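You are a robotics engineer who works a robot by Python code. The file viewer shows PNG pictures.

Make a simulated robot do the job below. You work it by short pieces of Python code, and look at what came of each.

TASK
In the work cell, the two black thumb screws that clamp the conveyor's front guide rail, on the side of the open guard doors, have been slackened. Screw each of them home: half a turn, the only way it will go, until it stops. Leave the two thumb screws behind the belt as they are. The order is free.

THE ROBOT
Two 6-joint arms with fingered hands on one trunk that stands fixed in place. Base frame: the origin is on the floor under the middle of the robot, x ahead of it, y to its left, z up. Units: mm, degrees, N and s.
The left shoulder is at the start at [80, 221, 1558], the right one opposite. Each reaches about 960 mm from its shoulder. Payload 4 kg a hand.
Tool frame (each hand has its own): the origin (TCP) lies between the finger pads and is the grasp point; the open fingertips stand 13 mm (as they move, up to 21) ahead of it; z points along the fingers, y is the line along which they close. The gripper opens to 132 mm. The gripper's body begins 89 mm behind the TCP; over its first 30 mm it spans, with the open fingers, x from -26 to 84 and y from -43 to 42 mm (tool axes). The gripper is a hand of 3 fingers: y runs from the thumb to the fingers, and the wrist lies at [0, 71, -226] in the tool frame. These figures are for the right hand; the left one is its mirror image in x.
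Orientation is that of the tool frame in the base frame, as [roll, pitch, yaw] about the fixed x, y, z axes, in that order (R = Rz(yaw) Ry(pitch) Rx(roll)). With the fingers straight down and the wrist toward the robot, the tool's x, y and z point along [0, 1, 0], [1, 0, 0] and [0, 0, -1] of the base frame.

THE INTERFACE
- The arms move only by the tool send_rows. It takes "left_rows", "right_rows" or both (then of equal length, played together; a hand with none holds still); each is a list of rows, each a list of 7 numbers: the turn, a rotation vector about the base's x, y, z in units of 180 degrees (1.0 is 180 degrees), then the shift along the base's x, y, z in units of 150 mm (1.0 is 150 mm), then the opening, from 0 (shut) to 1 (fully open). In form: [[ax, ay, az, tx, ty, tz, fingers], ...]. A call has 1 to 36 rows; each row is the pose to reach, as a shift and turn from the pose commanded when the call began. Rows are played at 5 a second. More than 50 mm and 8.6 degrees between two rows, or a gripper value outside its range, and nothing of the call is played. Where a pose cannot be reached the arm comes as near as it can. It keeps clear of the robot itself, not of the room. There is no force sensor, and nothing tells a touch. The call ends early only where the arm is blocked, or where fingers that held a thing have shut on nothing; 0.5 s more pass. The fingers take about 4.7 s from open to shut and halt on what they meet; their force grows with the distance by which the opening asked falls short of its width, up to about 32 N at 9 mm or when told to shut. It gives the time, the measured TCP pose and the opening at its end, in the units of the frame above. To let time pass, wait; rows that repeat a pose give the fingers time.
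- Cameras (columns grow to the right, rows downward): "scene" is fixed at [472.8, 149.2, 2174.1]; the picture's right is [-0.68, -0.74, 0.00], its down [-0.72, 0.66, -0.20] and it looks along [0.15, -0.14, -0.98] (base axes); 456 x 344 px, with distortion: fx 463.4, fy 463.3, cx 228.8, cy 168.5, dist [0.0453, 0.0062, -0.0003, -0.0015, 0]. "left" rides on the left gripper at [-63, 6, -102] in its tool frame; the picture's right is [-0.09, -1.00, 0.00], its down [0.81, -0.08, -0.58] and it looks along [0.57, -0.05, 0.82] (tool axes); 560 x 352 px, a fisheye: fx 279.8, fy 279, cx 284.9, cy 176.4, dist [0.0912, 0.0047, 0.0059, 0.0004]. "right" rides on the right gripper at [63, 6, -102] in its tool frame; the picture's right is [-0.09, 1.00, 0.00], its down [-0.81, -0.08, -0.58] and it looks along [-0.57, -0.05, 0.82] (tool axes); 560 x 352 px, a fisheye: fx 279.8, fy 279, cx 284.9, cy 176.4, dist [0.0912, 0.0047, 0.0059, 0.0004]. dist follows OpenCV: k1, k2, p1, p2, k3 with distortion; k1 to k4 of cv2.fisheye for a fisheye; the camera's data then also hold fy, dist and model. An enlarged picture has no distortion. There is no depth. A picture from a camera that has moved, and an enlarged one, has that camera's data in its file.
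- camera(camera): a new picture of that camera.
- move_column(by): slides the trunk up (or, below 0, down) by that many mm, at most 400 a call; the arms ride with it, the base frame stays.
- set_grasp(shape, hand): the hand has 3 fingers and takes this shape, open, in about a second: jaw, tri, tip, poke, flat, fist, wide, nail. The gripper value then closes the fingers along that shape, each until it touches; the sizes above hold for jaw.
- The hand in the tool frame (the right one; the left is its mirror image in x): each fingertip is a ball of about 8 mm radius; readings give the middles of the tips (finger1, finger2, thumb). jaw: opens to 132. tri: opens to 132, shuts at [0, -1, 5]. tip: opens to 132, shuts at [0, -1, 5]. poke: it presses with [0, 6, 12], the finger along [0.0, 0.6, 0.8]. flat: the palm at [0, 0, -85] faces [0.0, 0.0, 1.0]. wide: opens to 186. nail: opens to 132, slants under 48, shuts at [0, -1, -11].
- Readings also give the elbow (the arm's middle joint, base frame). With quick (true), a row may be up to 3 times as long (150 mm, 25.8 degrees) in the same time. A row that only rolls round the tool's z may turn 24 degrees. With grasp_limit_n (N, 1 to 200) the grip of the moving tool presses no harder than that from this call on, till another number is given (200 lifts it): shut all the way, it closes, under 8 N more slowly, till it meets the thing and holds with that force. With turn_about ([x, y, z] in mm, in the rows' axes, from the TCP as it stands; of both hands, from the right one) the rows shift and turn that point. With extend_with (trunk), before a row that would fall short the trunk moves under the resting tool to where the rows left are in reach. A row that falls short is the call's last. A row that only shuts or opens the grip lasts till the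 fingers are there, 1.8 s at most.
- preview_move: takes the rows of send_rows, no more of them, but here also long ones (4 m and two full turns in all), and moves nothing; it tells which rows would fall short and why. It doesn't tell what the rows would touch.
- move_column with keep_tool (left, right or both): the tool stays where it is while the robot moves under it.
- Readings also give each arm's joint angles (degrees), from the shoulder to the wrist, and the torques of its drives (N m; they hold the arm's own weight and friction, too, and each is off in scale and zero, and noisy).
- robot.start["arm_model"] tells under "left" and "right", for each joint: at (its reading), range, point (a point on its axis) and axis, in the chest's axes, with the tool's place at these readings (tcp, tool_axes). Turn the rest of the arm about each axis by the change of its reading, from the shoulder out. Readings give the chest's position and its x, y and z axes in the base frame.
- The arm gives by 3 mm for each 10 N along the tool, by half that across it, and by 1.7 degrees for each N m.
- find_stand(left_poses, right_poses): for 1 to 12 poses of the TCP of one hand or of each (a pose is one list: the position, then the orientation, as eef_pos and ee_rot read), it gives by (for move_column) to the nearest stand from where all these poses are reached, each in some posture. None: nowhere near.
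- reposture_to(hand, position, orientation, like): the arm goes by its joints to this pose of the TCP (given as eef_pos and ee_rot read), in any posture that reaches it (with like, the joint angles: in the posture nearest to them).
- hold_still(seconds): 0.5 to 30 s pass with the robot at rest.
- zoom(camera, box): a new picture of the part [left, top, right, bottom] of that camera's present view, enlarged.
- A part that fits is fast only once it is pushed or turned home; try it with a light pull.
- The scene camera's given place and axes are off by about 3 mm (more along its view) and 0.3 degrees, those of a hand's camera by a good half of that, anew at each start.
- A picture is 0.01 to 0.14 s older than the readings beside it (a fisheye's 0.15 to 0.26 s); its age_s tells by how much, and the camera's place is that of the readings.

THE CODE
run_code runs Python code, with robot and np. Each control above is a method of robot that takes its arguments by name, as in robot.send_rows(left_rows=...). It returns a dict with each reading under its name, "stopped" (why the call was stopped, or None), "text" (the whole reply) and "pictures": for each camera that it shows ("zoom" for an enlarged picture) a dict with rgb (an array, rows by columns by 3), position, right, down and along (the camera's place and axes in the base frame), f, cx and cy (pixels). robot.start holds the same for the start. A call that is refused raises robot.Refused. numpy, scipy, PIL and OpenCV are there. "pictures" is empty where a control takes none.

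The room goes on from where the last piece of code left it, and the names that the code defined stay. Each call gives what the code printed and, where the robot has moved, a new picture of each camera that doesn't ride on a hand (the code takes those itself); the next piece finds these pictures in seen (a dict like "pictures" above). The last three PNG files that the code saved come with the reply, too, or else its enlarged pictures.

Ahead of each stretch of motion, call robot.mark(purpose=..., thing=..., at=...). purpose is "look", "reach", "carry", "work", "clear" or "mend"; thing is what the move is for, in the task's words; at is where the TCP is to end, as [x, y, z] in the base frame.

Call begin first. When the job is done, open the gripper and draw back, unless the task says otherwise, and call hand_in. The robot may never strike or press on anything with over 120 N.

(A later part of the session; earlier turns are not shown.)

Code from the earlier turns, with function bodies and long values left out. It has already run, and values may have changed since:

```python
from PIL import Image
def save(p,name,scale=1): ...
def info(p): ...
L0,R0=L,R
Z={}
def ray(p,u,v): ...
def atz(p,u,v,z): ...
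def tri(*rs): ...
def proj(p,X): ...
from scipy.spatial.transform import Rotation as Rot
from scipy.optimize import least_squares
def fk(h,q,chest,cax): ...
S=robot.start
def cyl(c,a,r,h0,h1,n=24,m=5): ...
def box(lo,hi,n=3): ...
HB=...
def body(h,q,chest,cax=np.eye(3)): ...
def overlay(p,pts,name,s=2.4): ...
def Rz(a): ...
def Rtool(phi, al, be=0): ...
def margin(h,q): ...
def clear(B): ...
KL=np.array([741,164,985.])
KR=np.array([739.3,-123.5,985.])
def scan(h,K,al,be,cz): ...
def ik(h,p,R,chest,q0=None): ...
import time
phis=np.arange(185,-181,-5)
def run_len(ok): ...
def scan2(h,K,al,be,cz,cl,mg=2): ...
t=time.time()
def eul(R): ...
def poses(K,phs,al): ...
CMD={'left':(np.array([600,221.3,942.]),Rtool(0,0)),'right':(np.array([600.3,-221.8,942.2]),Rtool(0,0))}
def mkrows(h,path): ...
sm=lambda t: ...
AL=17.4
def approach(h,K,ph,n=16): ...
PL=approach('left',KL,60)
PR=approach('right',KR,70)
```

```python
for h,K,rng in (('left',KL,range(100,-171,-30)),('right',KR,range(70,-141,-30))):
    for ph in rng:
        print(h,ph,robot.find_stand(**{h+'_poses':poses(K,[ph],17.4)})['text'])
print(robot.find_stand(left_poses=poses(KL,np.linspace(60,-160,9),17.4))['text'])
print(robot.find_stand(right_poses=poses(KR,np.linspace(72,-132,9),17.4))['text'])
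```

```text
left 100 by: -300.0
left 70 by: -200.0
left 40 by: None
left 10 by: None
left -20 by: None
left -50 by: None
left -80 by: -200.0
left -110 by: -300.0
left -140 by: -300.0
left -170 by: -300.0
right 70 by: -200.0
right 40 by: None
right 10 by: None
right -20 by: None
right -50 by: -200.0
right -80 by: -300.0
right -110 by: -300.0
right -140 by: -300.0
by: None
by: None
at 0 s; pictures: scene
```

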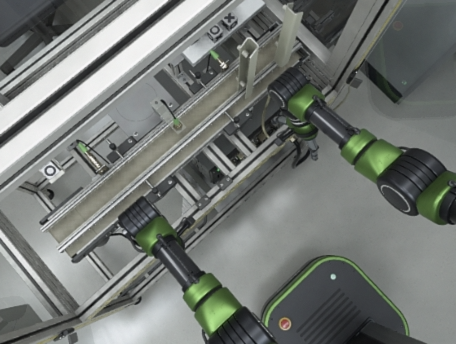

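```python
def jpath(h,p1,R1,g1,n=16,c=np.array([8,0,1557.])):
    p0,R0_=CMD[h];q0=ik(h,p0,R0_,c);q1=ik(h,p1,R1,c);out=[]
    e0=p0-fk(h,q0,c,np.eye(3))[0];e1=p1-fk(h,q1,c,np.eye(3))[0]
    for t in np.linspace(0,1,n+1)[1:]:
        s=sm(t);q=q0+s*(q1-q0)
        p,R,_,_=fk(h,q,c,np.eye(3));R=Rot.from_matrix(R).as_matrix()
        out.append((p+e0+(e1-e0)*s,R,1+(g1-1)*t))
    out[-1]=(p1,R1,g1)
    return out
for dz in (78,100,120):
  for h,K,a,b in (('left',KL,60,-160),('right',KR,70,-130)):
    Rt=Rtool(a,AL)
    P_=jpath(h,K+[0,0,30+dz]-Rt@[0,2,5],Rt,44/132,n=8)
    P_+=[(K+[0,0,dz-9]-Rtool(p,AL)@[0,2,5],Rtool(p,AL),.33) for p in np.linspace(a,b,24)]
    print(dz,h,robot.preview_move(**{h+'_rows':mkrows(h,P_)})['text'])
    qs=np.array([ik(h,p,R,np.array([8,0,1557.])) for p,R,g in P_[8:]]);print(qs.min(0),qs.max(0))
```

```text
78 left every row is in reach
left fingertips at the last pose, as now bent (base frame): [[671.0, 151.0, 1077.0], [679.0, 129.0, 1077.0], [809.0, 189.0, 1033.0]]
[  -5.2   51.9    0.    27.9  -22.7 -108.5 -152. ] [ -4.6  54.9   0.   33.8  20.5 -62.7  65.2]
78 right every row is in reach
right fingertips at the last pose, as now bent (base frame): [[702.0, -183.0, 1077.0], [684.0, -167.0, 1077.0], [785.0, -66.0, 1034.0]]
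[  -8.7   53.2    0.    25.   -19.9 -107.3  -61.6] [ -8.2  56.3   0.   31.3  22.8 -65.1 133.9]
100 left every row is in reach
left fingertips at the last pose, as now bent (base frame): [[671.0, 151.0, 1099.0], [679.0, 129.0, 1099.0], [809.0, 189.0, 1055.0]]
[  -5.2   50.8    0.    35.2  -22.6 -113.2 -153.1] [ -4.6  53.1   0.   39.6  20.7 -68.1  66.9]
100 right every row is in reach
right fingertips at the last pose, as now bent (base frame): [[702.0, -183.0, 1099.0], [684.0, -167.0, 1099.0], [785.0, -66.0, 1056.0]]
[  -8.7   51.8    0.    33.3  -20.1 -112.3  -63.4] [ -8.2  54.    0.   37.7  22.6 -70.9 135.7]
120 left left hand would fall short: row 15, 16, 17 (row 15: joint 5 at its end (1 is at the shoulder); short by 2.0 mm and 10.0 degrees; another posture of the arm reaches the last pose; with extend_with the robot looks for a place from which the rows are in reach)
left fingertips at the last pose, as now bent (base frame): [[671.0, 151.0, 1119.0], [679.0, 129.0, 1119.0], [809.0, 189.0, 1075.0]]
[  -5.2   50.4    0.    40.   -22.6 -116.9 -153.8] [ -4.6  52.3   0.   43.8  21.  -72.1  68.3]
120 right right hand would fall short: row 16 (row 16: joint 5 at its end (1 is at the shoulder); short by 2.0 mm and 8.0 degrees; another posture of the arm reaches the last pose; with extend_with the robot looks for a place from which the rows are in reach)
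right fingertips at the last pose, as now bent (base frame): [[702.0, -183.0, 1119.0], [684.0, -167.0, 1119.0], [785.0, -66.0, 1076.0]]
[  -8.7   51.3    0.    38.4  -20.4 -116.1  -64.8] [ -8.2  53.1   0.   42.1  22.6 -74.9 136.8]
at 0 s; pictures: scene
```

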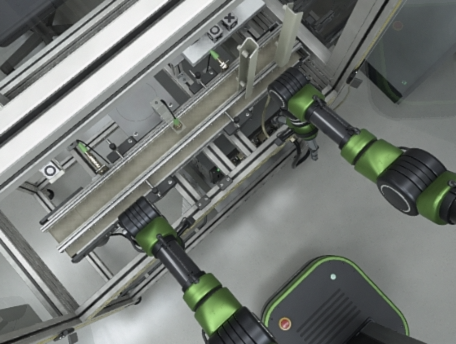

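```python
DZ=85
RtL=Rtool(60,AL);RtR=Rtool(70,AL)
PL=jpath('left',KL+[0,0,32+DZ]-RtL@[0,2,5],RtL,44/132,n=18)
PR=jpath('right',KR+[-8,8,35+DZ]-RtR@[0,2,5],RtR,44/132,n=18)
for h,P_,K in (('left',PL,KL),('right',PR,KR)):
    for p,R,g in P_:
        c=np.array([8,0,1557.]);q=ik(h,p,R,c);tip=p+R@[0,g*66+8,5];print(h,p,q[5].round(1),clear(body(h,q,c)),tip,np.linalg.norm(tip-K).round())
print(robot.preview_move(left_rows=mkrows('left',PL),right_rows=mkrows('right',PR))['text'])
```

```text
left [601.9 221.1 943.1] -115.1 (172.6, 'wrist', 'sensor') [673.5 221.7 938.5] 100.0
left [607.4 220.4 946.4] -114.8 (171.0, 'wrist', 'sensor') [676.6 222.7 942.7] 97.0
left [615.8 219.3 951.7] -114.3 (168.7, 'wrist', 'sensor') [682.5 224.1 949.4] 91.0
left [626.5 217.8 958.9] -113.8 (166.4, 'wrist', 'sensor') [690.4 225.6 958.3] 84.0
left [638.7 215.7 967.9] -113.0 (155.5, 'cam', 'sensor') [699.6 227.  969.2] 77.0
left [651.7 213.2 978.6] -112.2 (141.0, 'cam', 'sensor') [709.3 228.  981.7] 71.0
left [665.  210.  990.7] -111.4 (126.5, 'cam', 'sensor') [718.8 228.4 995.6] 69.0
left [ 677.9  206.2 1003.8] -110.4 (112.7, 'cam', 'sensor') [ 727.6  228.  1010.2] 70.0
left [ 690.   201.8 1017.7] -109.5 (100.2, 'cam', 'sensor') [ 735.4  226.5 1025.2] 75.0
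left [ 700.9  196.8 1031.9] -108.6 (91.0, 'cam', 'sensor') [ 741.8  224.  1040.1] 82.0
left [ 710.5  191.3 1046. ] -107.6 (80.1, 'cam', 'sensor') [ 746.8  220.4 1054.5] 90.0
left [ 718.6  185.4 1059.5] -106.8 (73.0, 'cam', 'sensor') [ 750.5  215.9 1068. ] 98.0
left [ 725.2  179.5 1072.1] -106.0 (71.6, 'cam', 'sensor') [ 753.1  210.6 1080.1] 107.0
left [ 730.4  173.9 1083.3] -105.3 (74.6, 'cam', 'sensor') [ 754.6  205.  1090.7] 114.0
left [ 734.4  168.8 1092.7] -104.7 (79.7, 'cam', 'sensor') [ 755.4  199.3 1099.3] 121.0
left [ 737.1  164.7 1099.9] -104.2 (84.8, 'cam', 'sensor') [ 755.6  194.2 1105.7] 125.0
left [ 738.7  162.  1104.5] -103.9 (88.3, 'cam', 'sensor') [ 755.2  190.  1109.5] 128.0
left [ 739.3  161.1 1106.2] -103.8 (89.6, 'cam', 'sensor') [ 754.4  187.1 1110.4] 128.0
right [ 602.2 -220.9  943.4] -115.1 (56.2, 'wrist', 'post') [ 673.8 -220.2  938.7] 126.0
right [ 607.5 -218.3  946.8] -114.9 (53.8, 'wrist', 'post') [ 676.6 -215.6  943. ] 119.0
right [ 615.5 -214.2  952.2] -114.5 (50.1, 'wrist', 'post') [ 682.1 -208.5  949.8] 108.0
right [ 625.7 -208.7  959.7] -114.1 (45.6, 'wrist', 'post') [ 689.5 -199.3  958.8] 94.0
right [ 637.3 -201.9  968.9] -113.6 (40.1, 'wrist', 'post') [ 697.8 -188.5  969.9] 79.0
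right [ 649.7 -194.1  979.8] -113.0 (33.6, 'wrist', 'post') [ 706.5 -176.5  982.5] 62.0
right [ 662.1 -185.5  992.1] -112.3 (27.7, 'wrist', 'post') [ 714.7 -163.7  996.5] 49.0
right [ 674.1 -176.5 1005.4] -111.6 (20.7, 'wrist', 'post') [ 722.1 -150.9 1011.3] 42.0
right [ 685.3 -167.2 1019.5] -110.9 (18.1, 'wrist', 'post') [ 728.2 -138.4 1026.5] 45.0
right [ 695.3 -158.2 1033.9] -110.2 (20.1, 'wrist', 'post') [ 733.1 -126.7 1041.6] 57.0
right [ 704.  -149.6 1048.2] -109.5 (26.9, 'wrist', 'post') [ 736.6 -116.3 1056.3] 72.0
right [ 711.3 -141.9 1061.9] -108.9 (30.6, 'neck', 'post') [ 739.  -107.4 1070. ] 86.0
right [ 717.3 -135.  1074.7] -108.3 (29.4, 'neck', 'post') [ 740.4 -100.2 1082.4] 100.0
right [ 722.  -129.3 1086. ] -107.8 (29.0, 'body', 'post') [ 741.2  -94.8 1093.2] 112.0
right [ 725.6 -124.7 1095.5] -107.3 (26.3, 'body', 'post') [ 741.5  -91.2 1102. ] 121.0
right [ 728.1 -121.4 1102.9] -107.0 (24.3, 'body', 'post') [ 741.4  -89.3 1108.6] 128.0
right [ 729.6 -119.4 1107.5] -106.8 (23.6, 'body', 'post') [ 741.1  -89.  1112.5] 132.0
right [ 730.1 -118.7 1109.2] -106.7 (23.4, 'body', 'post') [ 740.4  -90.4 1113.4] 133.0
every row is in reach
left fingertips at the last pose, as now bent (base frame): [[784.0, 217.0, 1125.0], [763.0, 229.0, 1125.0], [702.0, 100.0, 1081.0]]
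right fingertips at the last pose, as now bent (base frame): [[742.0, -46.0, 1128.0], [764.0, -54.0, 1128.0], [704.0, -184.0, 1085.0]]
at 0 s; pictures: scene
```

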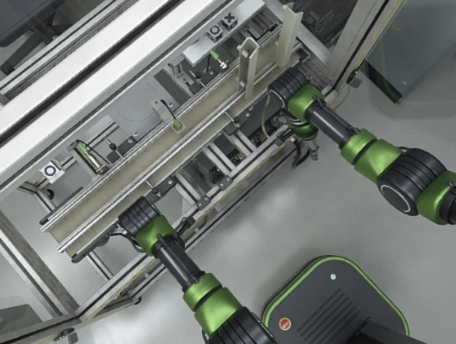

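```python
def jpath(h,p1,R1,g1,n=16,c=np.array([8,0,1557.]),bump=np.zeros(7)):
    p0,R0_=CMD[h];q0=ik(h,p0,R0_,c);q1=ik(h,p1,R1,c);out=[]
    e0=p0-fk(h,q0,c,np.eye(3))[0];e1=p1-fk(h,q1,c,np.eye(3))[0]
    for t in np.linspace(0,1,n+1)[1:]:
        s=sm(t);q=q0+s*(q1-q0)+bump*4*s*(1-s)
        p,R,_,_=fk(h,q,c,np.eye(3));R=Rot.from_matrix(R).as_matrix()
        out.append((p+e0+(e1-e0)*s,R,1+(g1-1)*t))
    out[-1]=(p1,R1,g1)
    return out
bump=np.array([0,-1.5,0,7.5,0,-2.5,0])
PL=jpath('left',KL+[0,0,35+DZ]-RtL@[0,2,5],RtL,44/132,n=18,bump=bump*.5)
PR=jpath('right',KR+[-8,8,38+DZ]-RtR@[0,2,5],RtR,44/132,n=18,bump=bump)
c=np.array([8,0,1557.])
cl=[clear(body('right',ik('right',p,R,c),c))[0] for p,R,g in PR];dk=[np.linalg.norm(p+R@[0,g*66+8,5]-KR).round() for p,R,g in PR]
print(cl,np.array(dk))
pv=robot.preview_move(left_rows=mkrows('left',PL),right_rows=mkrows('right',PR))['text'];print(pv)
LOG=[]
def go(left=None,right=None,**kw):
    a={}
    if left: a['left_rows']=mkrows('left',left)
    if right: a['right_rows']=mkrows('right',right)
    r=robot.send_rows(**a,**kw)
    if left: CMD['left']=left[-1][:2]
    if right: CMD['right']=right[-1][:2]
    LOG.append(r);print(r['text']);print('stopped',r['stopped'])
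    for h in CMD:
        Rm=Rot.from_euler('xyz',r[h+'_ee_rot'],degrees=True).as_matrix()
        print(h,'meas-cmd',np.array(r[h+'_eef_pos'])-CMD[h][0],np.degrees(Rot.from_matrix(Rm@CMD[h][1].T).as_rotvec()).round(2).tolist())
    return r
if pv.startswith('every') and min(cl)>20 and min(dk)>50:
    robot.mark(purpose='reach',thing='the two front thumb screws',at=[float(x) for x in PL[-1][0]])
    r=go(PL,PR)
    L1=robot.camera(camera='left')['pictures']['left']; R1=robot.camera(camera='right')['pictures']['right']
    save(L1,'l.png',2); save(R1,'r.png',2)
```

```text
[55.9, 53.1, 48.8, 43.8, 38.5, 32.3, 28.6, 28.9, 26.8, 31.1, 35.5, 32.2, 29.7, 27.6, 26.0, 24.2, 23.6, 23.4] [125. 116. 103.  88.  72.  60.  57.  63.  74.  88. 101. 112. 121. 127.
 132. 135. 136. 135.]
every row is in reach
left fingertips at the last pose, as now bent (base frame): [[784.0, 217.0, 1128.0], [763.0, 229.0, 1128.0], [702.0, 100.0, 1084.0]]
right fingertips at the last pose, as now bent (base frame): [[742.0, -46.0, 1131.0], [764.0, -54.0, 1131.0], [704.0, -184.0, 1088.0]]
time: 5.2
left_eef_pos: [737.3, 161.0, 1111.8]
left_ee_rot: [162.5, 0.1, 150.0]
left_grip_width: 44.1
left_shape: jaw
left_fingertips: [[-12.0, 29.7, 5.2], [12.1, 29.7, 4.6], [0.0, -30.7, 4.4]]
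left_joint angles: [-5.3, 49.7, 0.0, 47.7, 21.2, -105.8, 69.5]
left_joint torques: [0.77, 23.61, -0.02, 7.04, 0.29, -0.11, 0.14]
left_elbow: [390.7, 191.5, 1343.3]
right_eef_pos: [729.3, -117.1, 1114.7]
right_ee_rot: [162.3, 0.0, 159.9]
right_grip_width: 43.4
right_shape: jaw
right_fingertips: [[12.5, 29.9, 5.8], [-12.2, 29.9, 6.6], [-0.8, -31.0, 4.1]]
right_joint angles: [-9.1, 48.9, 0.0, 49.6, -20.6, -108.5, -65.7]
right_joint torques: [-2.35, 23.15, 1.03, 3.68, -0.81, -0.15, 0.27]
right_elbow: [385.5, -171.2, 1338.6]
left joints allow a turn about the tool's z of: [30.0, -100.0]
right joints allow a turn about the tool's z of: [40.0, -110.0]
trunk travel left (down, up): [-811.0, 29.0]
chest position: [5.6, 1.1, 1558.4]
chest axes: [[1.0, 0.0, -0.004], [0.0, 1.0, -0.0001], [0.004, 0.0001, 1.0]]
stopped None
left meas-cmd [-2.  -0.1  2.6] [0.04, -0.14, 0.0]
right meas-cmd [-0.8  1.6  2.5] [0.28, -0.1, -0.1]
at 5 s; pictures: scene, l.png, r.png
```

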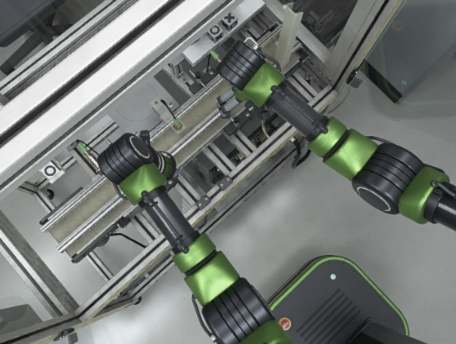

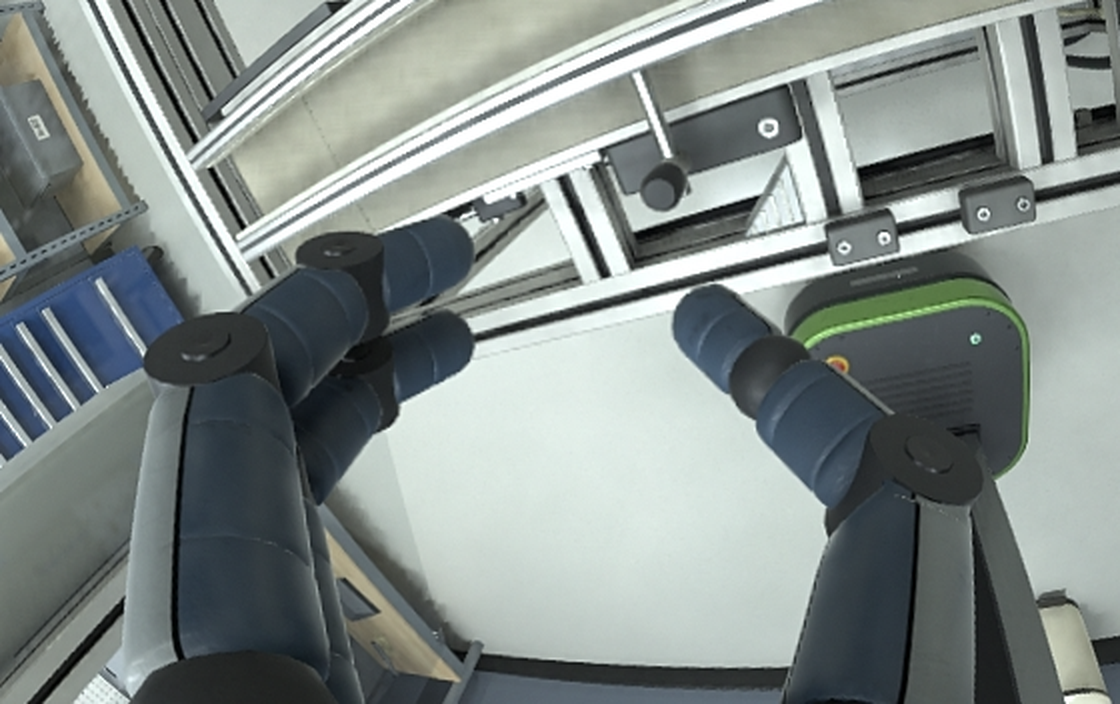

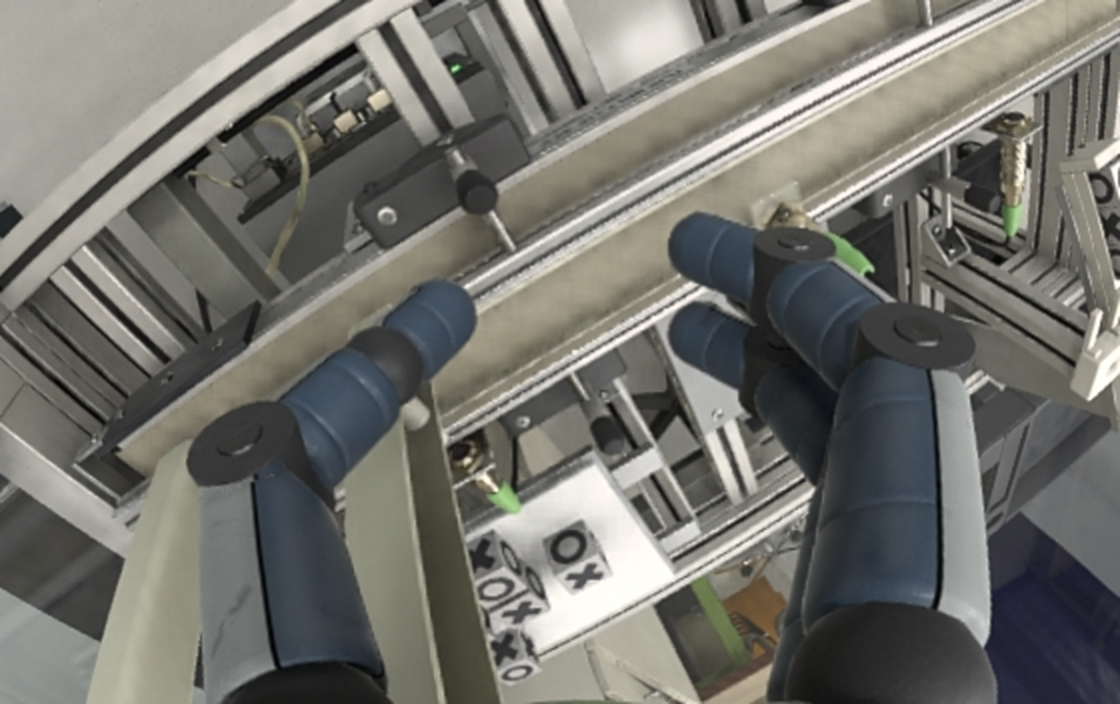

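```python
def zoom_at(cam,u,v,w,name,s=1.6,hh=None):
    hh=hh or w
    z=robot.zoom(camera=cam,box=[int(u-w/2),int(v-hh/2),int(u+w/2),int(v+hh/2)])['pictures']['zoom'];Z[name]=z;save(z,name+'.png',s);return z
zoom_at('left',331,90,60,'l1');zoom_at('right',237,92,60,'r1')
zoom_at('right',215,250,200,'r1p')
print(Z['l1']['rgb'].shape,info(Z['l1']))
print(tri(ray(L1,659/2,193/2),ray(Z['g'],205,174)),tri(ray(R1,482/2,199/2),ray(Z['h'],205.5,167)))
```

```text
(560, 560, 3) {'position': array([ 779.2,  106.8, 1211.7]), 'right': array([-0.4, -0.9, -0.3]), 'down': array([-0.8,  0.2,  0.5]), 'along': array([-0.4,  0.5, -0.8]), 'f': 2089.0, 'cx': -83.3, 'cy': 956.9, 'age_s': 0.18}
(array([ 735.4,  161.8, 1004.1]), [2.38, 2.38]) (array([ 737.7, -121.9,  992. ]), [0.03, 0.03])
at 5 s; pictures: l1.png, r1.png, r1p.png
```

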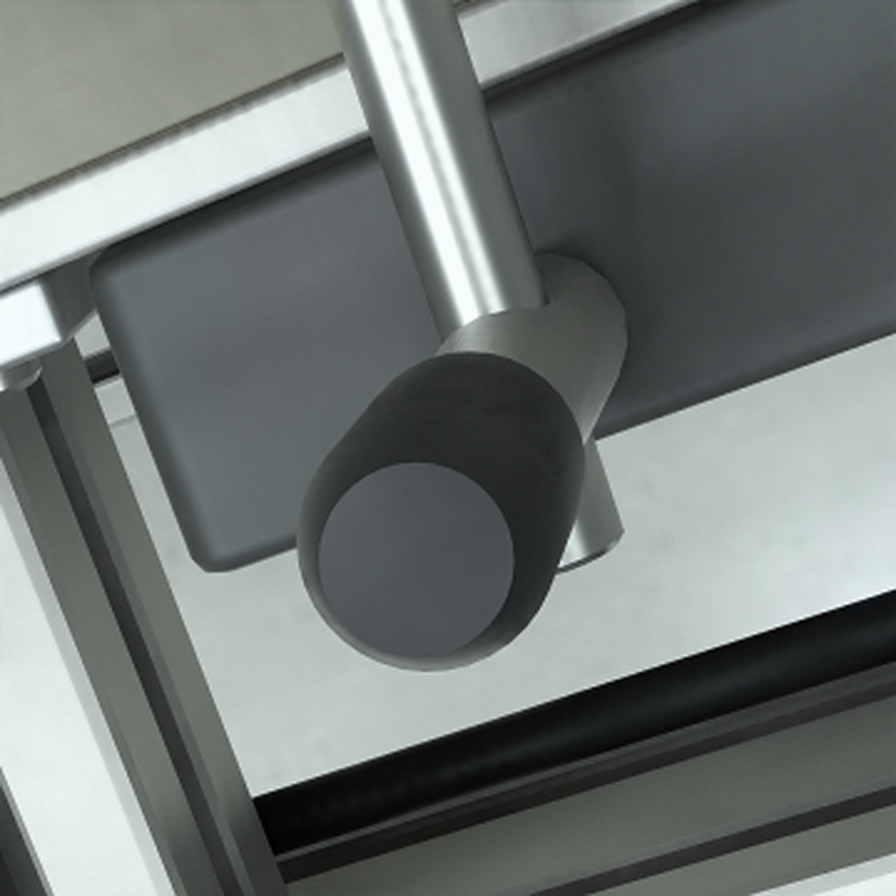

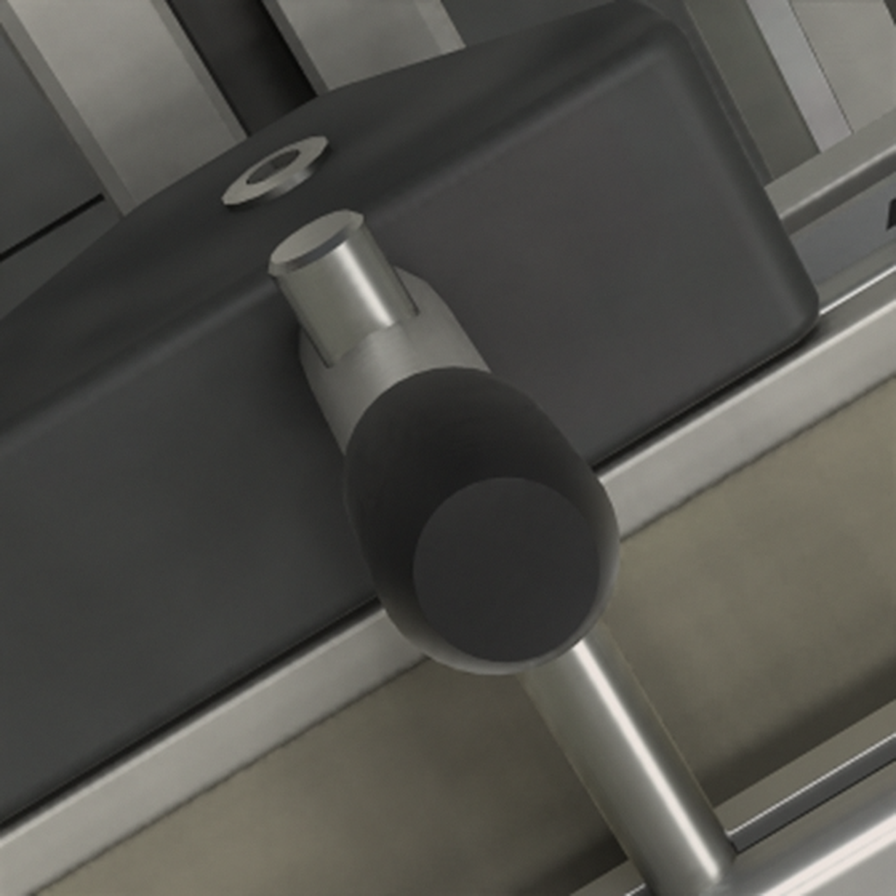

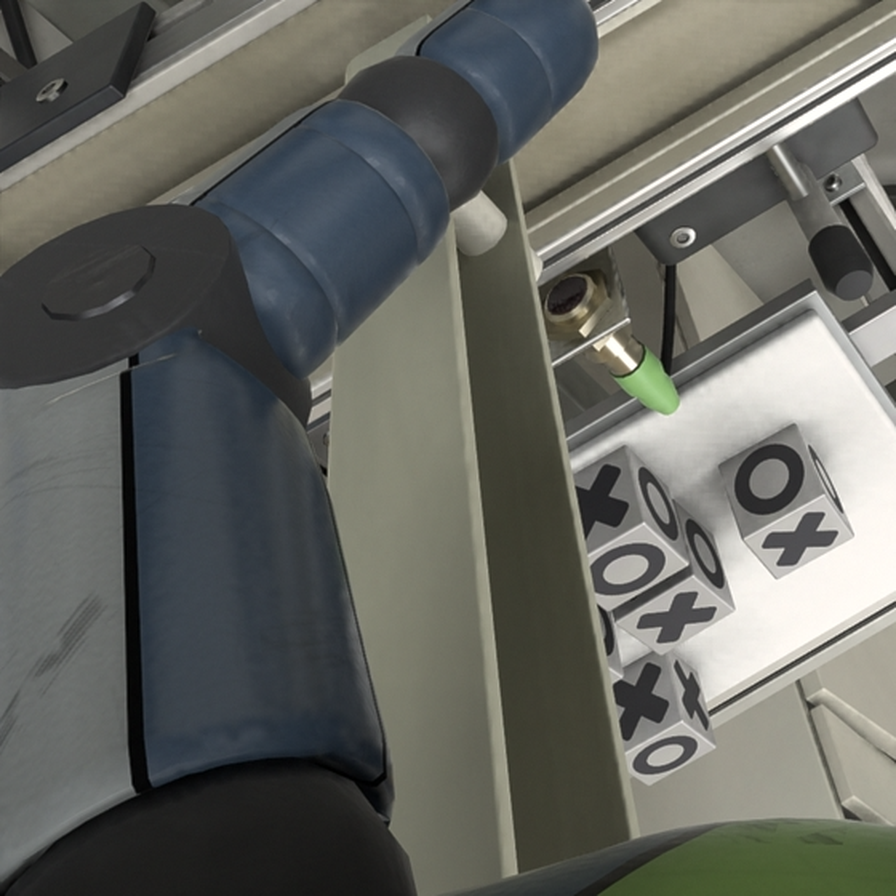

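```python
print(tri(ray(Z['l1'],416/1.6,560/1.6),ray(Z['g'],205,174)),tri(ray(Z['r1'],507/1.6,569/1.6),ray(Z['h'],205.5,167)))
def circ(p,uv,z,s):
    P=np.array([atz(p,(u+.5)/s-.5,(v+.5)/s-.5,z)[:2] for u,v in uv]);A=np.c_[2*P,np.ones(len(P))];x=np.linalg.lstsq(A,(P**2).sum(1),rcond=None)[0]
    return x[:2].round(1).tolist(),round(2*float(np.sqrt(x[2]+x[0]**2+x[1]**2)),2)
for z in (985,990,995,1000,1005):
    print(z,circ(Z['g'],[(335,350),(486,346),(411,273),(409,423)],z,2),circ(Z['l1'],[(319,563),(514,556),(416,462),(417,657)],z,1.6),'|',circ(Z['h'],[(338,331),(484,333),(411,261),(411,404)],z,2),circ(Z['r1'],[(414,570),(600,568),(507,477),(507,661)],z,1.6))
# post's near front edge: plane from the right camera, ray from the scene
o,d1=ray(Z['r1p'],453/1.6,230/1.6);_,d2=ray(Z['r1p'],510/1.6,870/1.6);n=np.cross(d1,d2)
for uv in ((334,811),(381,366)):
    os_,ds=ray(Z['i'],uv[0]/2.4,uv[1]/2.4);print(os_+ds*((o-os_)@n)/(ds@n))
print(o,n/np.linalg.norm(n)*100)
for h,P_,off in (('left',L1,[-63,6,-102]),('right',R1,[63,6,-102])):
    print(h,P_['position'],CMD[h][0]+CMD[h][1]@off,fk(h,r[h+'_joint angles'],np.array(r['chest position']),r['chest axes'])[0],r[h+'_eef_pos'],CMD[h][0])
```

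```text
(array([ 735. ,  161.7, 1005.5]), [2.51, 2.51]) (array([ 738.3, -122.4,  990.3]), [0.21, 0.21])
985 ([740.9, 164.1], 12.41) ([729.4, 164.7], 13.25) | ([739.4, -123.6], 12.51) ([740.4, -122.6], 12.68)
990 ([739.8, 164.0], 12.36) ([730.5, 163.4], 12.96) | ([738.3, -122.5], 12.45) ([738.6, -122.5], 12.4)
995 ([738.7, 164.0], 12.31) ([731.6, 162.1], 12.66) | ([737.2, -121.3], 12.4) ([736.9, -122.5], 12.12)
1000 ([737.5, 163.9], 12.26) ([732.7, 160.8], 12.37) | ([736.1, -120.2], 12.35) ([735.1, -122.4], 11.84)
1005 ([736.4, 163.8], 12.2) ([733.8, 159.6], 12.08) | ([734.9, -119.0], 12.29) ([733.4, -122.4], 11.56)
[ 769.9 -186.   960. ]
[ 769.6 -186.3 1218.1]
[ 661.1 -120.5 1211.5] [-51.8 -85.5  -0.1]
left [ 779.2  106.8 1211.7] [ 781.5  108.1 1208.3] [ 733.3  161.6 1114.6] [737.3, 161.0, 1111.8] [ 739.3  161.1 1109.2]
right [ 661.1 -120.5 1211.5] [ 662.5 -120.4 1211.3] [ 724.1 -116.  1116.9] [729.3, -117.1, 1114.7] [ 730.1 -118.7 1112.2]
at 5 s; pictures: none, as the robot has not moved
```

```python
c=np.array([8,0,1557.-75]);print(clear(body('right',ik('right',CMD['right'][0]-[0,0,75],RtR,c),c)))
robot.mark(purpose='reach',thing='the two front thumb screws',at=[float(x) for x in CMD['left'][0]-[0,0,75]])
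r=robot.move_column(by=-75);print(r['text']);LOG.append(r)
for h in CMD: CMD[h]=(CMD[h][0]-[0,0,75],CMD[h][1])
L2=robot.camera(camera='left')['pictures']['left']; R2=robot.camera(camera='right')['pictures']['right']
u,v=proj(L2,[733,161,990])[0];zoom_at('left',u,v,90,'l2')
u,v=proj(R2,[738,-122,980])[0];zoom_at('right',u,v,90,'r2')
Image.fromarray(np.vstack([L2['rgb'],R2['rgb']])).resize((896,1126),Image.LANCZOS).save('lr.png')
print(CMD['left'][0],CMD['right'][0],L2['position'],R2['position'])
```

```text
(23.3, 'neck', 'post')
time: 6.7
left_eef_pos: [737.8, 160.4, 1036.7]
left_ee_rot: [162.7, 0.0, 149.9]
left_grip_width: 44.1
left_shape: jaw
left_fingertips: [[-12.0, 29.7, 5.2], [12.1, 29.7, 4.6], [0.0, -30.7, 4.4]]
left_joint angles: [-5.3, 49.8, 0.0, 47.4, 21.2, -105.8, 69.5]
left_joint torques: [0.87, 24.21, 0.2, 6.54, 0.21, 0.06, 0.09]
left_elbow: [390.3, 192.5, 1272.9]
right_eef_pos: [729.6, -117.3, 1038.9]
right_ee_rot: [162.3, -0.1, 159.9]
right_grip_width: 43.4
right_shape: jaw
right_fingertips: [[12.5, 29.9, 5.8], [-12.2, 29.9, 6.6], [-0.8, -31.0, 4.1]]
right_joint angles: [-9.0, 48.8, 0.0, 49.7, -20.6, -108.5, -65.7]
right_joint torques: [-2.41, 23.26, 0.96, 4.43, -0.74, -0.22, 0.3]
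right_elbow: [384.8, -173.9, 1265.9]
trunk travel left (down, up): [-736.0, 104.0]
chest position: [6.9, 0.6, 1483.4]
chest axes: [[1.0, 0.0, -0.0044], [0.0, 1.0, -0.0001], [0.0044, 0.0001, 1.0]]
[ 739.3  161.1 1034.2] [ 730.1 -118.7 1037.2] [ 780.3  107.6 1136.9] [ 661.9 -120.  1137.9]
at 7 s; pictures: scene, l2.png, r2.png, lr.png
```

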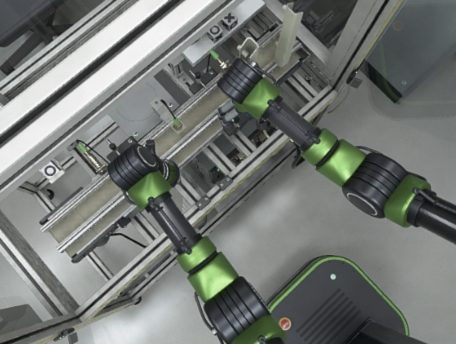

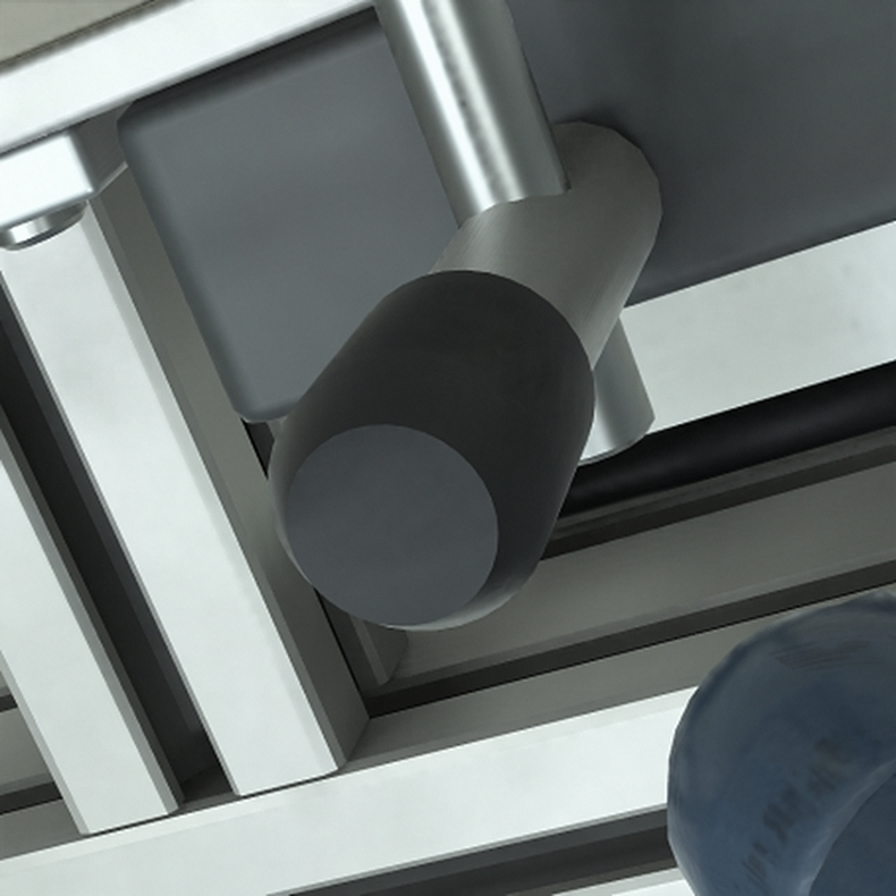

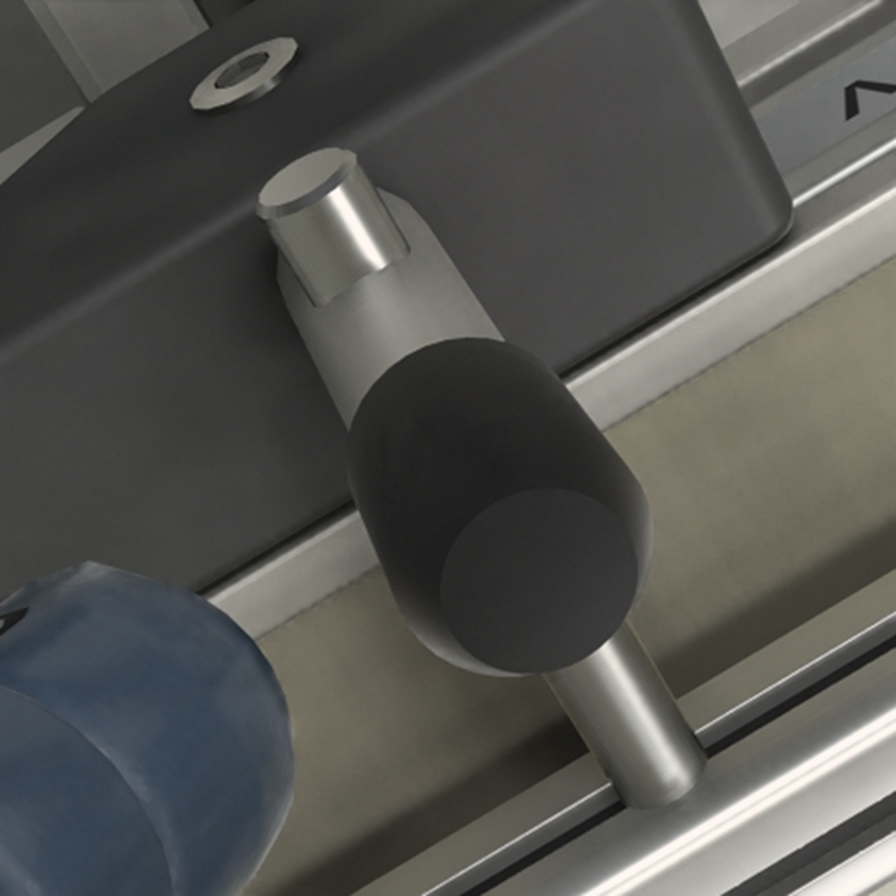

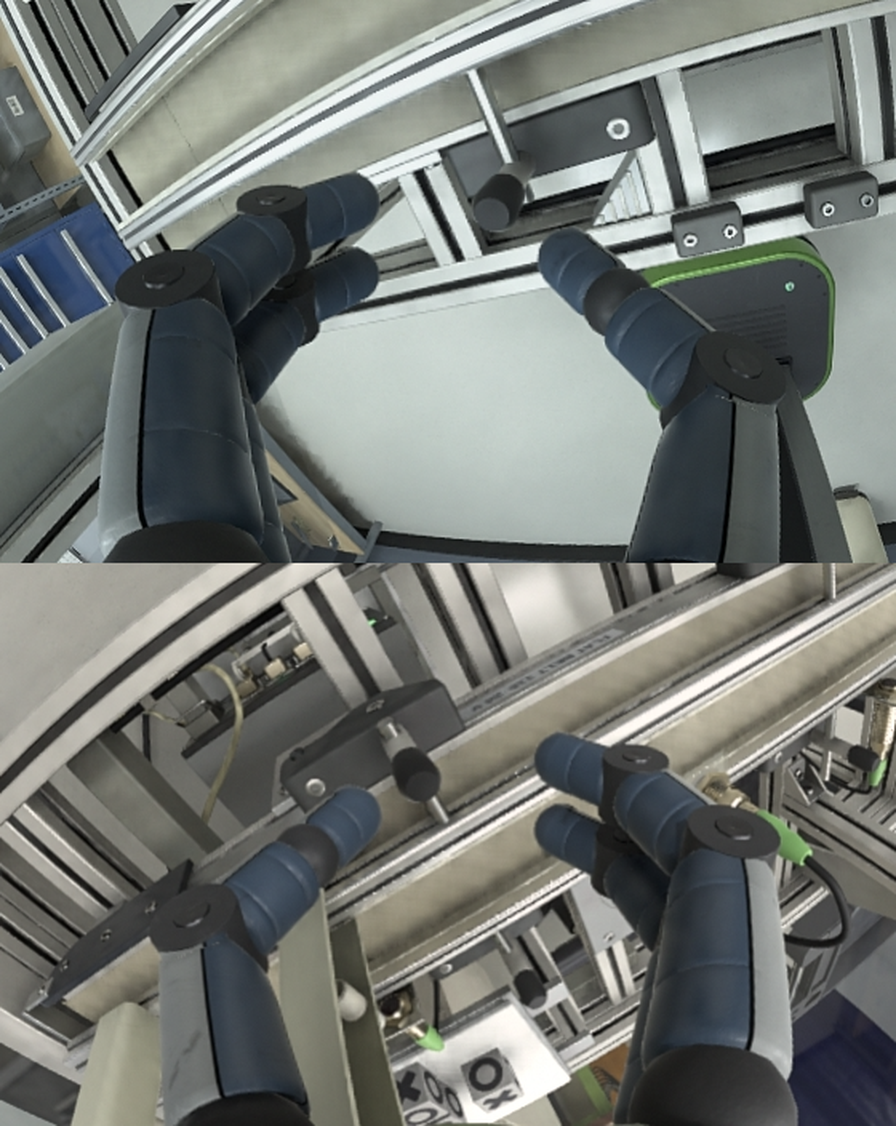

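```python
UV={'l1':[(319,563),(514,556),(416,462),(417,657)],'r1':[(414,570),(600,568),(507,477),(507,661)],'l2':[(286,522),(498,530),(388,425),(395,626)],'r2':[(441,590),(637,572),(548,489),(532,673)]}
# both views with averaged pose, exact 75 mm apart
for a,b in (('l1','l2'),('r1','r2')):
    A=dict(Z[a]);B=dict(Z[b]);m=(A['position']-[0,0,75]+B['position'])/2
    A['position']=m+[0,0,75];B['position']=m
    print([np.round((A[k]-B[k])*1000,1) for k in ('right','down','along')])
    for k in ('right','down','along'): A[k]=B[k]=(A[k]+B[k])/2
    for z in (988,991,994,997,1000):
        print(z,circ(A,UV[a],z,1.6),circ(B,UV[b],z,1.6))
    Z[b+'a']=B
def Rm(r,h): return Rot.from_euler('xyz',r[h+'_ee_rot'],degrees=True).as_matrix()
def sph_outline(p,c,rad,n=60):
    d=c-p['position'];D=np.linalg.norm(d)
    return cyl(c,d,rad*D/np.sqrt(D*D-rad*rad),0,0,n=n,m=1)
for h in ('left','right'):
    z=zoom_at(h,285,150,170,'t'+h)
    for rr,P_ in ((S,L0 if h=='left' else R0),(LOG[0],L1 if h=='left' else R1),(LOG[1],z)):
        print(h,Rm(rr,h).T@(P_['position']-np.array(rr[h+'_eef_pos'])),np.round(Rm(rr,h).T@P_['along'],4).tolist(),np.round(Rm(rr,h).T@P_['right'],4).tolist())
    tips=[np.array(r[h+'_eef_pos'])+Rm(r,h)@np.array(t) for t in ([-12,30,5],[12,30,5],[0,-31,4])]
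    overlay(z,{str(i):sph_outline(z,t,8) for i,t in enumerate(tips)},'t'+h+'.png',2)
```

```text
[array([ 1.5, -0.3, -1. ]), array([-1.9, -0.3, -2.7]), array([ 2.3, -0.5, -1.3])]
988 ([730.2, 164.4], 13.09) ([729.6, 166.0], 13.54)
991 ([730.8, 163.6], 12.91) ([730.6, 164.8], 13.27)
994 ([731.5, 162.9], 12.74) ([731.6, 163.6], 12.99)
997 ([732.2, 162.1], 12.56) ([732.7, 162.4], 12.72)
1000 ([732.8, 161.3], 12.38) ([733.7, 161.2], 12.45)
[array([ 0.3, -0.2,  0.3]), array([-0.6, -0.4,  0.3]), array([ 0.4, -0.4,  0.3])]
988 ([739.9, -122.3], 12.55) ([743.2, -121.8], 12.77)
991 ([738.9, -122.3], 12.39) ([741.6, -121.8], 12.51)
994 ([737.8, -122.2], 12.22) ([739.9, -121.8], 12.25)
997 ([736.8, -122.2], 12.05) ([738.3, -121.7], 12.0)
1000 ([735.7, -122.2], 11.88) ([736.6, -121.7], 11.74)
left [ -63.2    6.8 -103. ] [0.575, -0.0546, 0.8162] [-0.0927, -0.9957, -0.0012]
left [ -63.6    5.2 -103. ] [0.5711, -0.0523, 0.8191] [-0.0905, -0.9959, -0.0004]
left [ -63.2    6.5 -102.9] [0.5723, -0.051, 0.8185] [-0.0912, -0.9959, 0.0018]
right [  64.4    5.6 -101. ] [-0.5711, -0.0545, 0.8191] [-0.0934, 0.9956, 0.0011]
right [  62.9    4.1 -100.3] [-0.5725, -0.0554, 0.8181] [-0.0937, 0.9956, 0.0018]
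right [  62.8    5.5 -102.1] [-0.5734, -0.0549, 0.8175] [-0.0928, 0.9956, 0.0019]
at 7 s; pictures: tleft.png, tright.png
```

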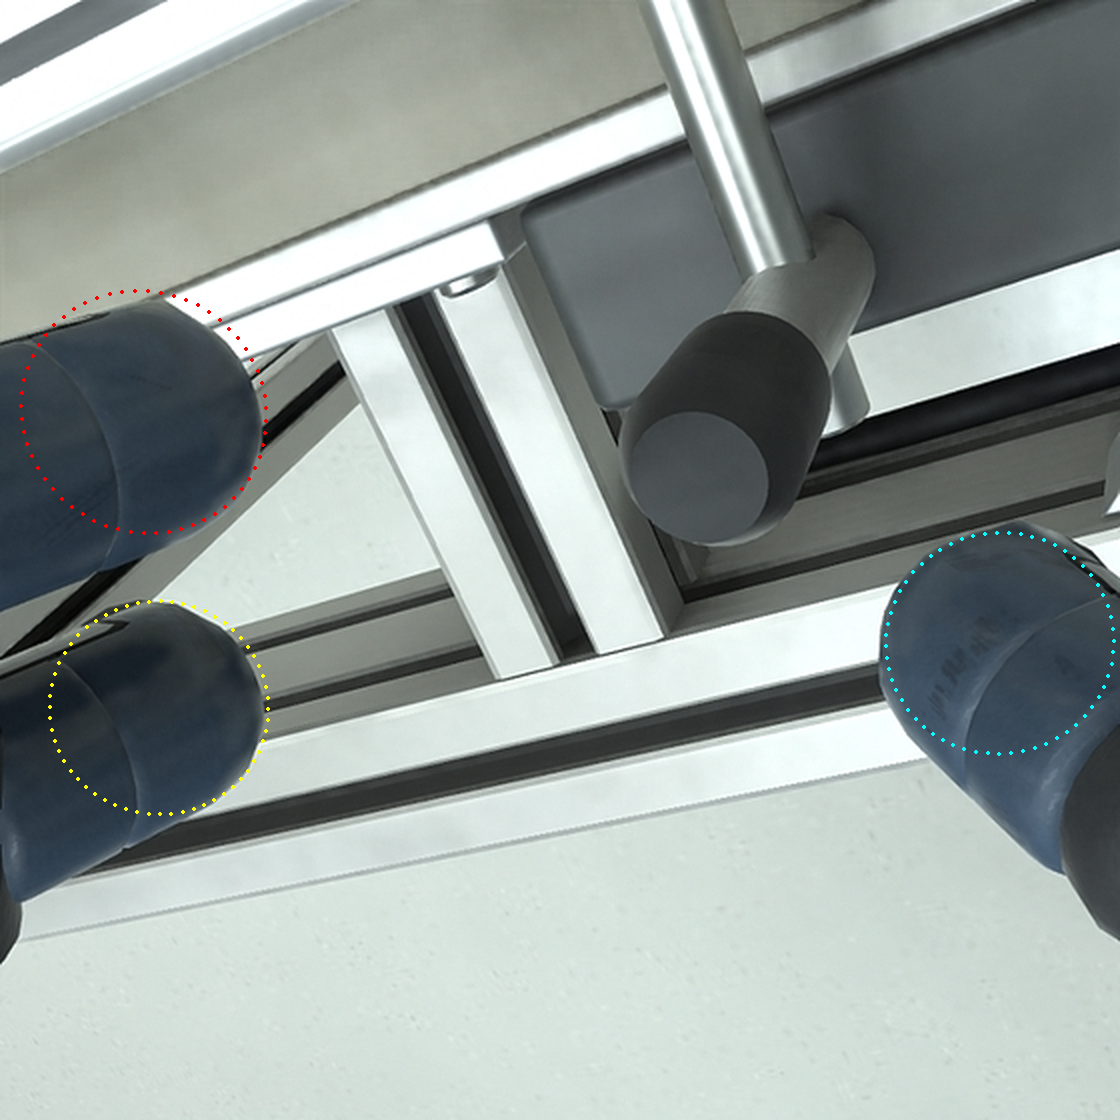

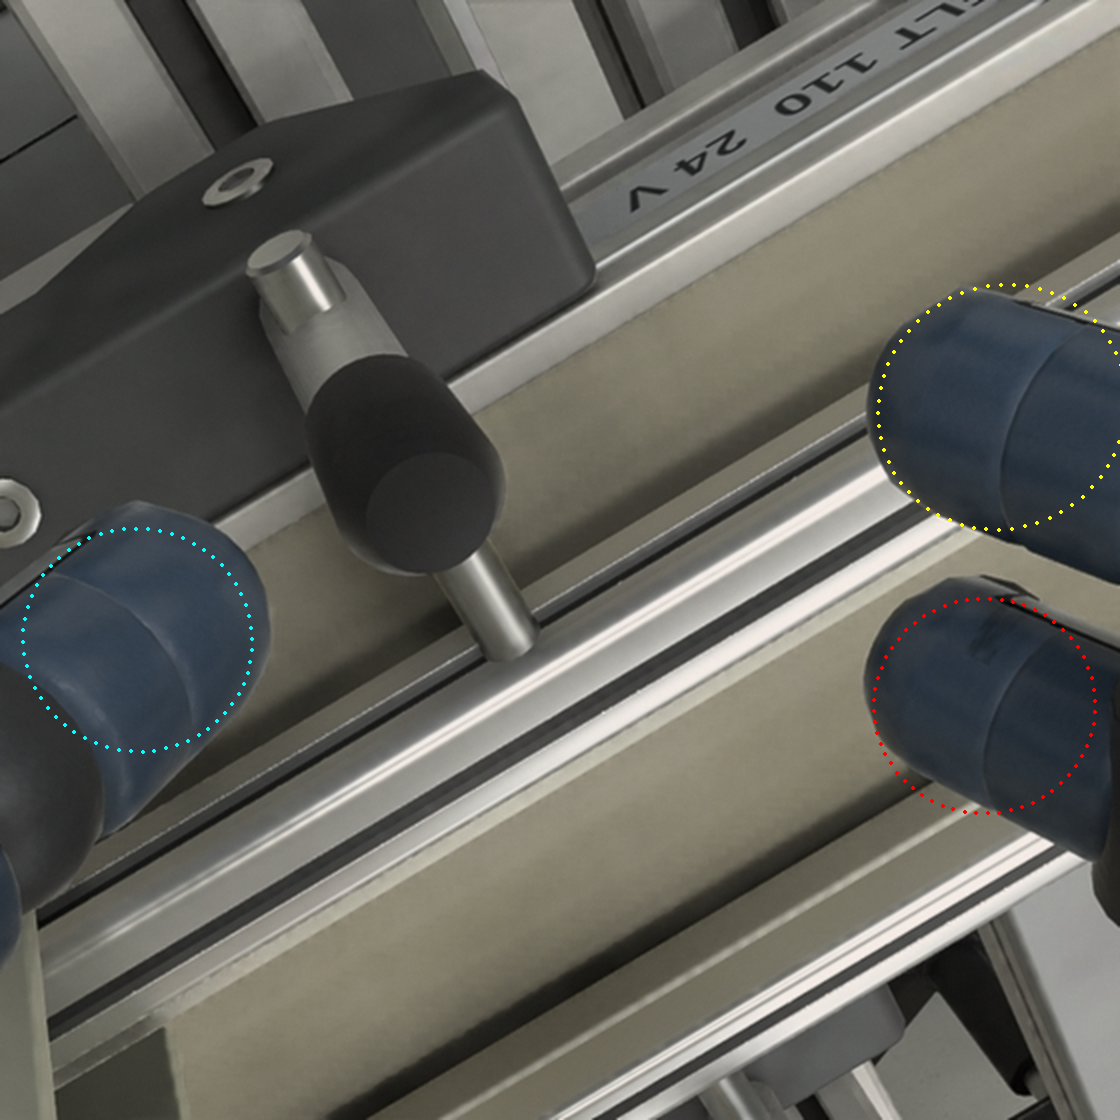

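```python
ims=[]
for h,P_ in (('left',L0),('right',R0)):
    tips=[np.array(S[h+'_eef_pos'])+Rm(S,h)@np.array(t) for t in ([-12,74,5],[12,74,5],[0,-75,4])]
    overlay(P_,{str(i):sph_outline(P_,t,8 if i<2 else 8.8,30) for i,t in enumerate(tips)},'t.png',6)
    im=Image.open('t.png')
    ims.append(np.hstack([np.array(im.crop((90*6,95*6,170*6,195*6))),np.array(im.crop((400*6,95*6,480*6,195*6)))]))
    print(h,proj(P_,tips))
Image.fromarray(np.vstack(ims)).save('t.png')
```

```text
left [[124.5 118.8]
 [134.3 163.5]
 [437.8 167.7]]
right [[438.9 168.9]
 [449.1 124.3]
 [133.4 173.2]]
at 7 s; pictures: t.png
```

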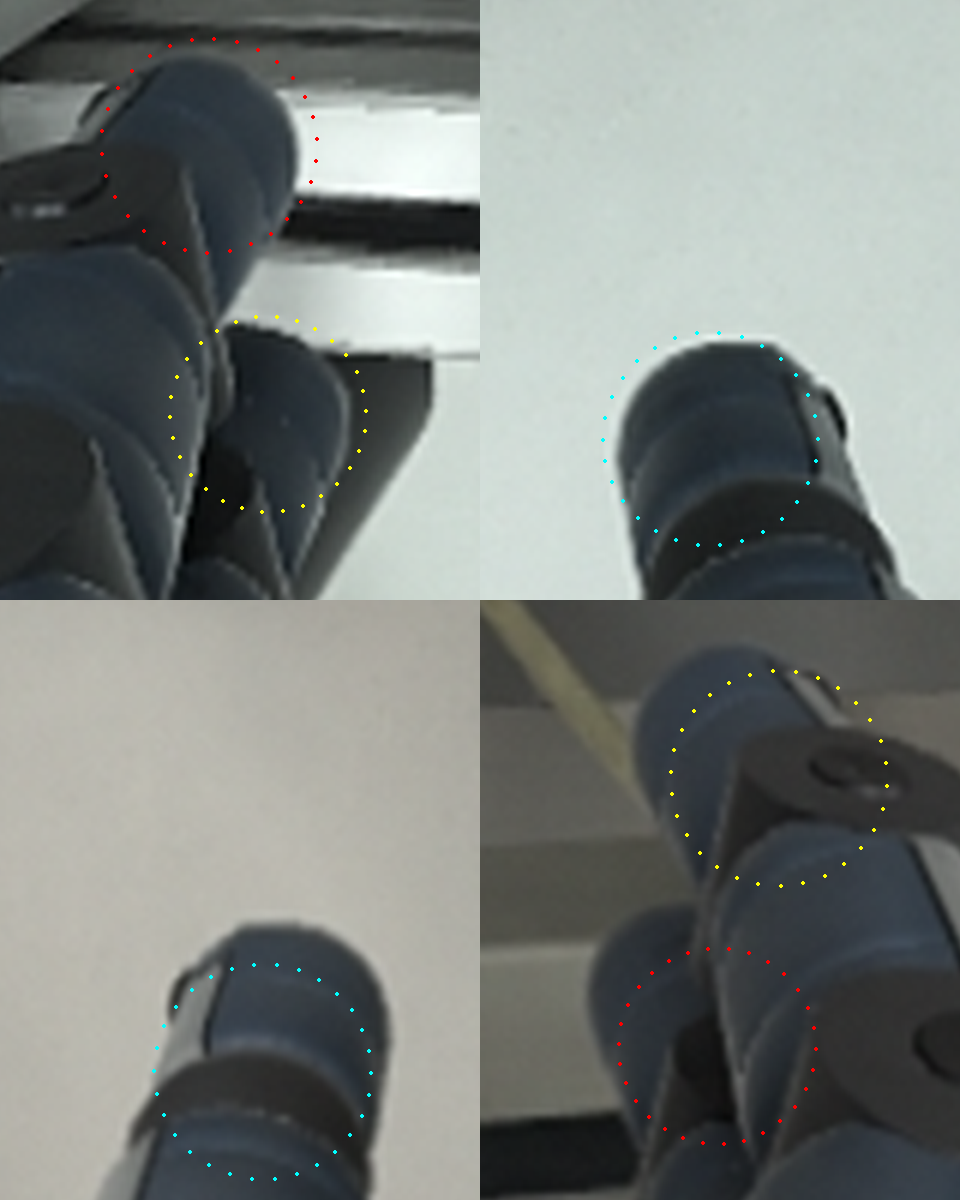

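```python
obs={'left':np.array([[121.3,121.3],[131.4,164.5],[440.1,169.]]),'right':np.array([[433.7,161.9],[443.1,120.1],[136.6,166.2]])}
CAM={}
for h,P_ in (('left',L0),('right',R0)):
    s=1 if h=='right' else -1
    al=np.array([-s*.5725,-.0537,.8181]);al/=np.linalg.norm(al);ri=np.array([-.0934,s*.9956,0]);ri-=al*(ri@al);ri/=np.linalg.norm(ri);dn=np.cross(al,ri)
    base=dict(P_);base.update(right=ri,down=dn,along=al)
    def f(x):
        base['position']=x;return (proj(base,[[-12,74,5],[12,74,5],[0,-75,4]])-obs[h]).ravel()
    sol=least_squares(f,[s*63,6,-102]);print(h,sol.x,sol.fun)
    CAM[h]=dict(position=sol.x,right=ri,down=dn,along=al)
def recam(p,h,pos,R):
    q=dict(p);q['position']=pos+R@CAM[h]['position']
    for k in ('right','down','along'): q[k]=R@CAM[h][k]
    return q
# in the commanded frame
for h,a,b in (('left','l1','l2'),('right','r1','r2')):
    Rr=Rot.from_matrix([Rm(LOG[0],h),Rm(LOG[1],h)]).mean().as_matrix()
    A=recam(Z[a],h,CMD[h][0]+[0,0,75],Rr);B=recam(Z[b],h,CMD[h][0],Rr);Z[b+'c']=B
    for z in (993,995,997,999): print(h,z,circ(A,UV[a],z,1.6),circ(B,UV[b],z,1.6))
    zz=recam(Z['t'+h],h,np.zeros(3),np.eye(3))
    overlay(zz,{str(i):sph_outline(zz,np.array(t),8) for i,t in enumerate(([-12,29.8,5],[12,29.8,5],[0,-30.7,4]))},'t'+h+'.png',1.4)
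```

```text
left [ -62.4    6.4 -100.7] [ 0.1 -1.4  0.1  0.8 -0.3  0.8]
right [  64.3    6.  -106.2] [ 0.   0.7 -0.2 -1.3  0.2  0.7]
left 993 ([733.4, 163.6], 12.53) ([734.0, 163.9], 12.67)
left 995 ([733.9, 163.1], 12.41) ([734.7, 163.1], 12.49)
left 997 ([734.3, 162.6], 12.3) ([735.4, 162.3], 12.31)
left 999 ([734.8, 162.1], 12.18) ([736.1, 161.6], 12.13)
right 993 ([738.4, -123.2], 12.44) ([741.3, -122.9], 12.6)
right 995 ([737.7, -123.2], 12.33) ([740.2, -122.9], 12.43)
right 997 ([737.0, -123.2], 12.22) ([739.1, -122.8], 12.26)
right 999 ([736.3, -123.2], 12.11) ([738.0, -122.8], 12.09)
at 7 s; pictures: tleft.png, tright.png
```

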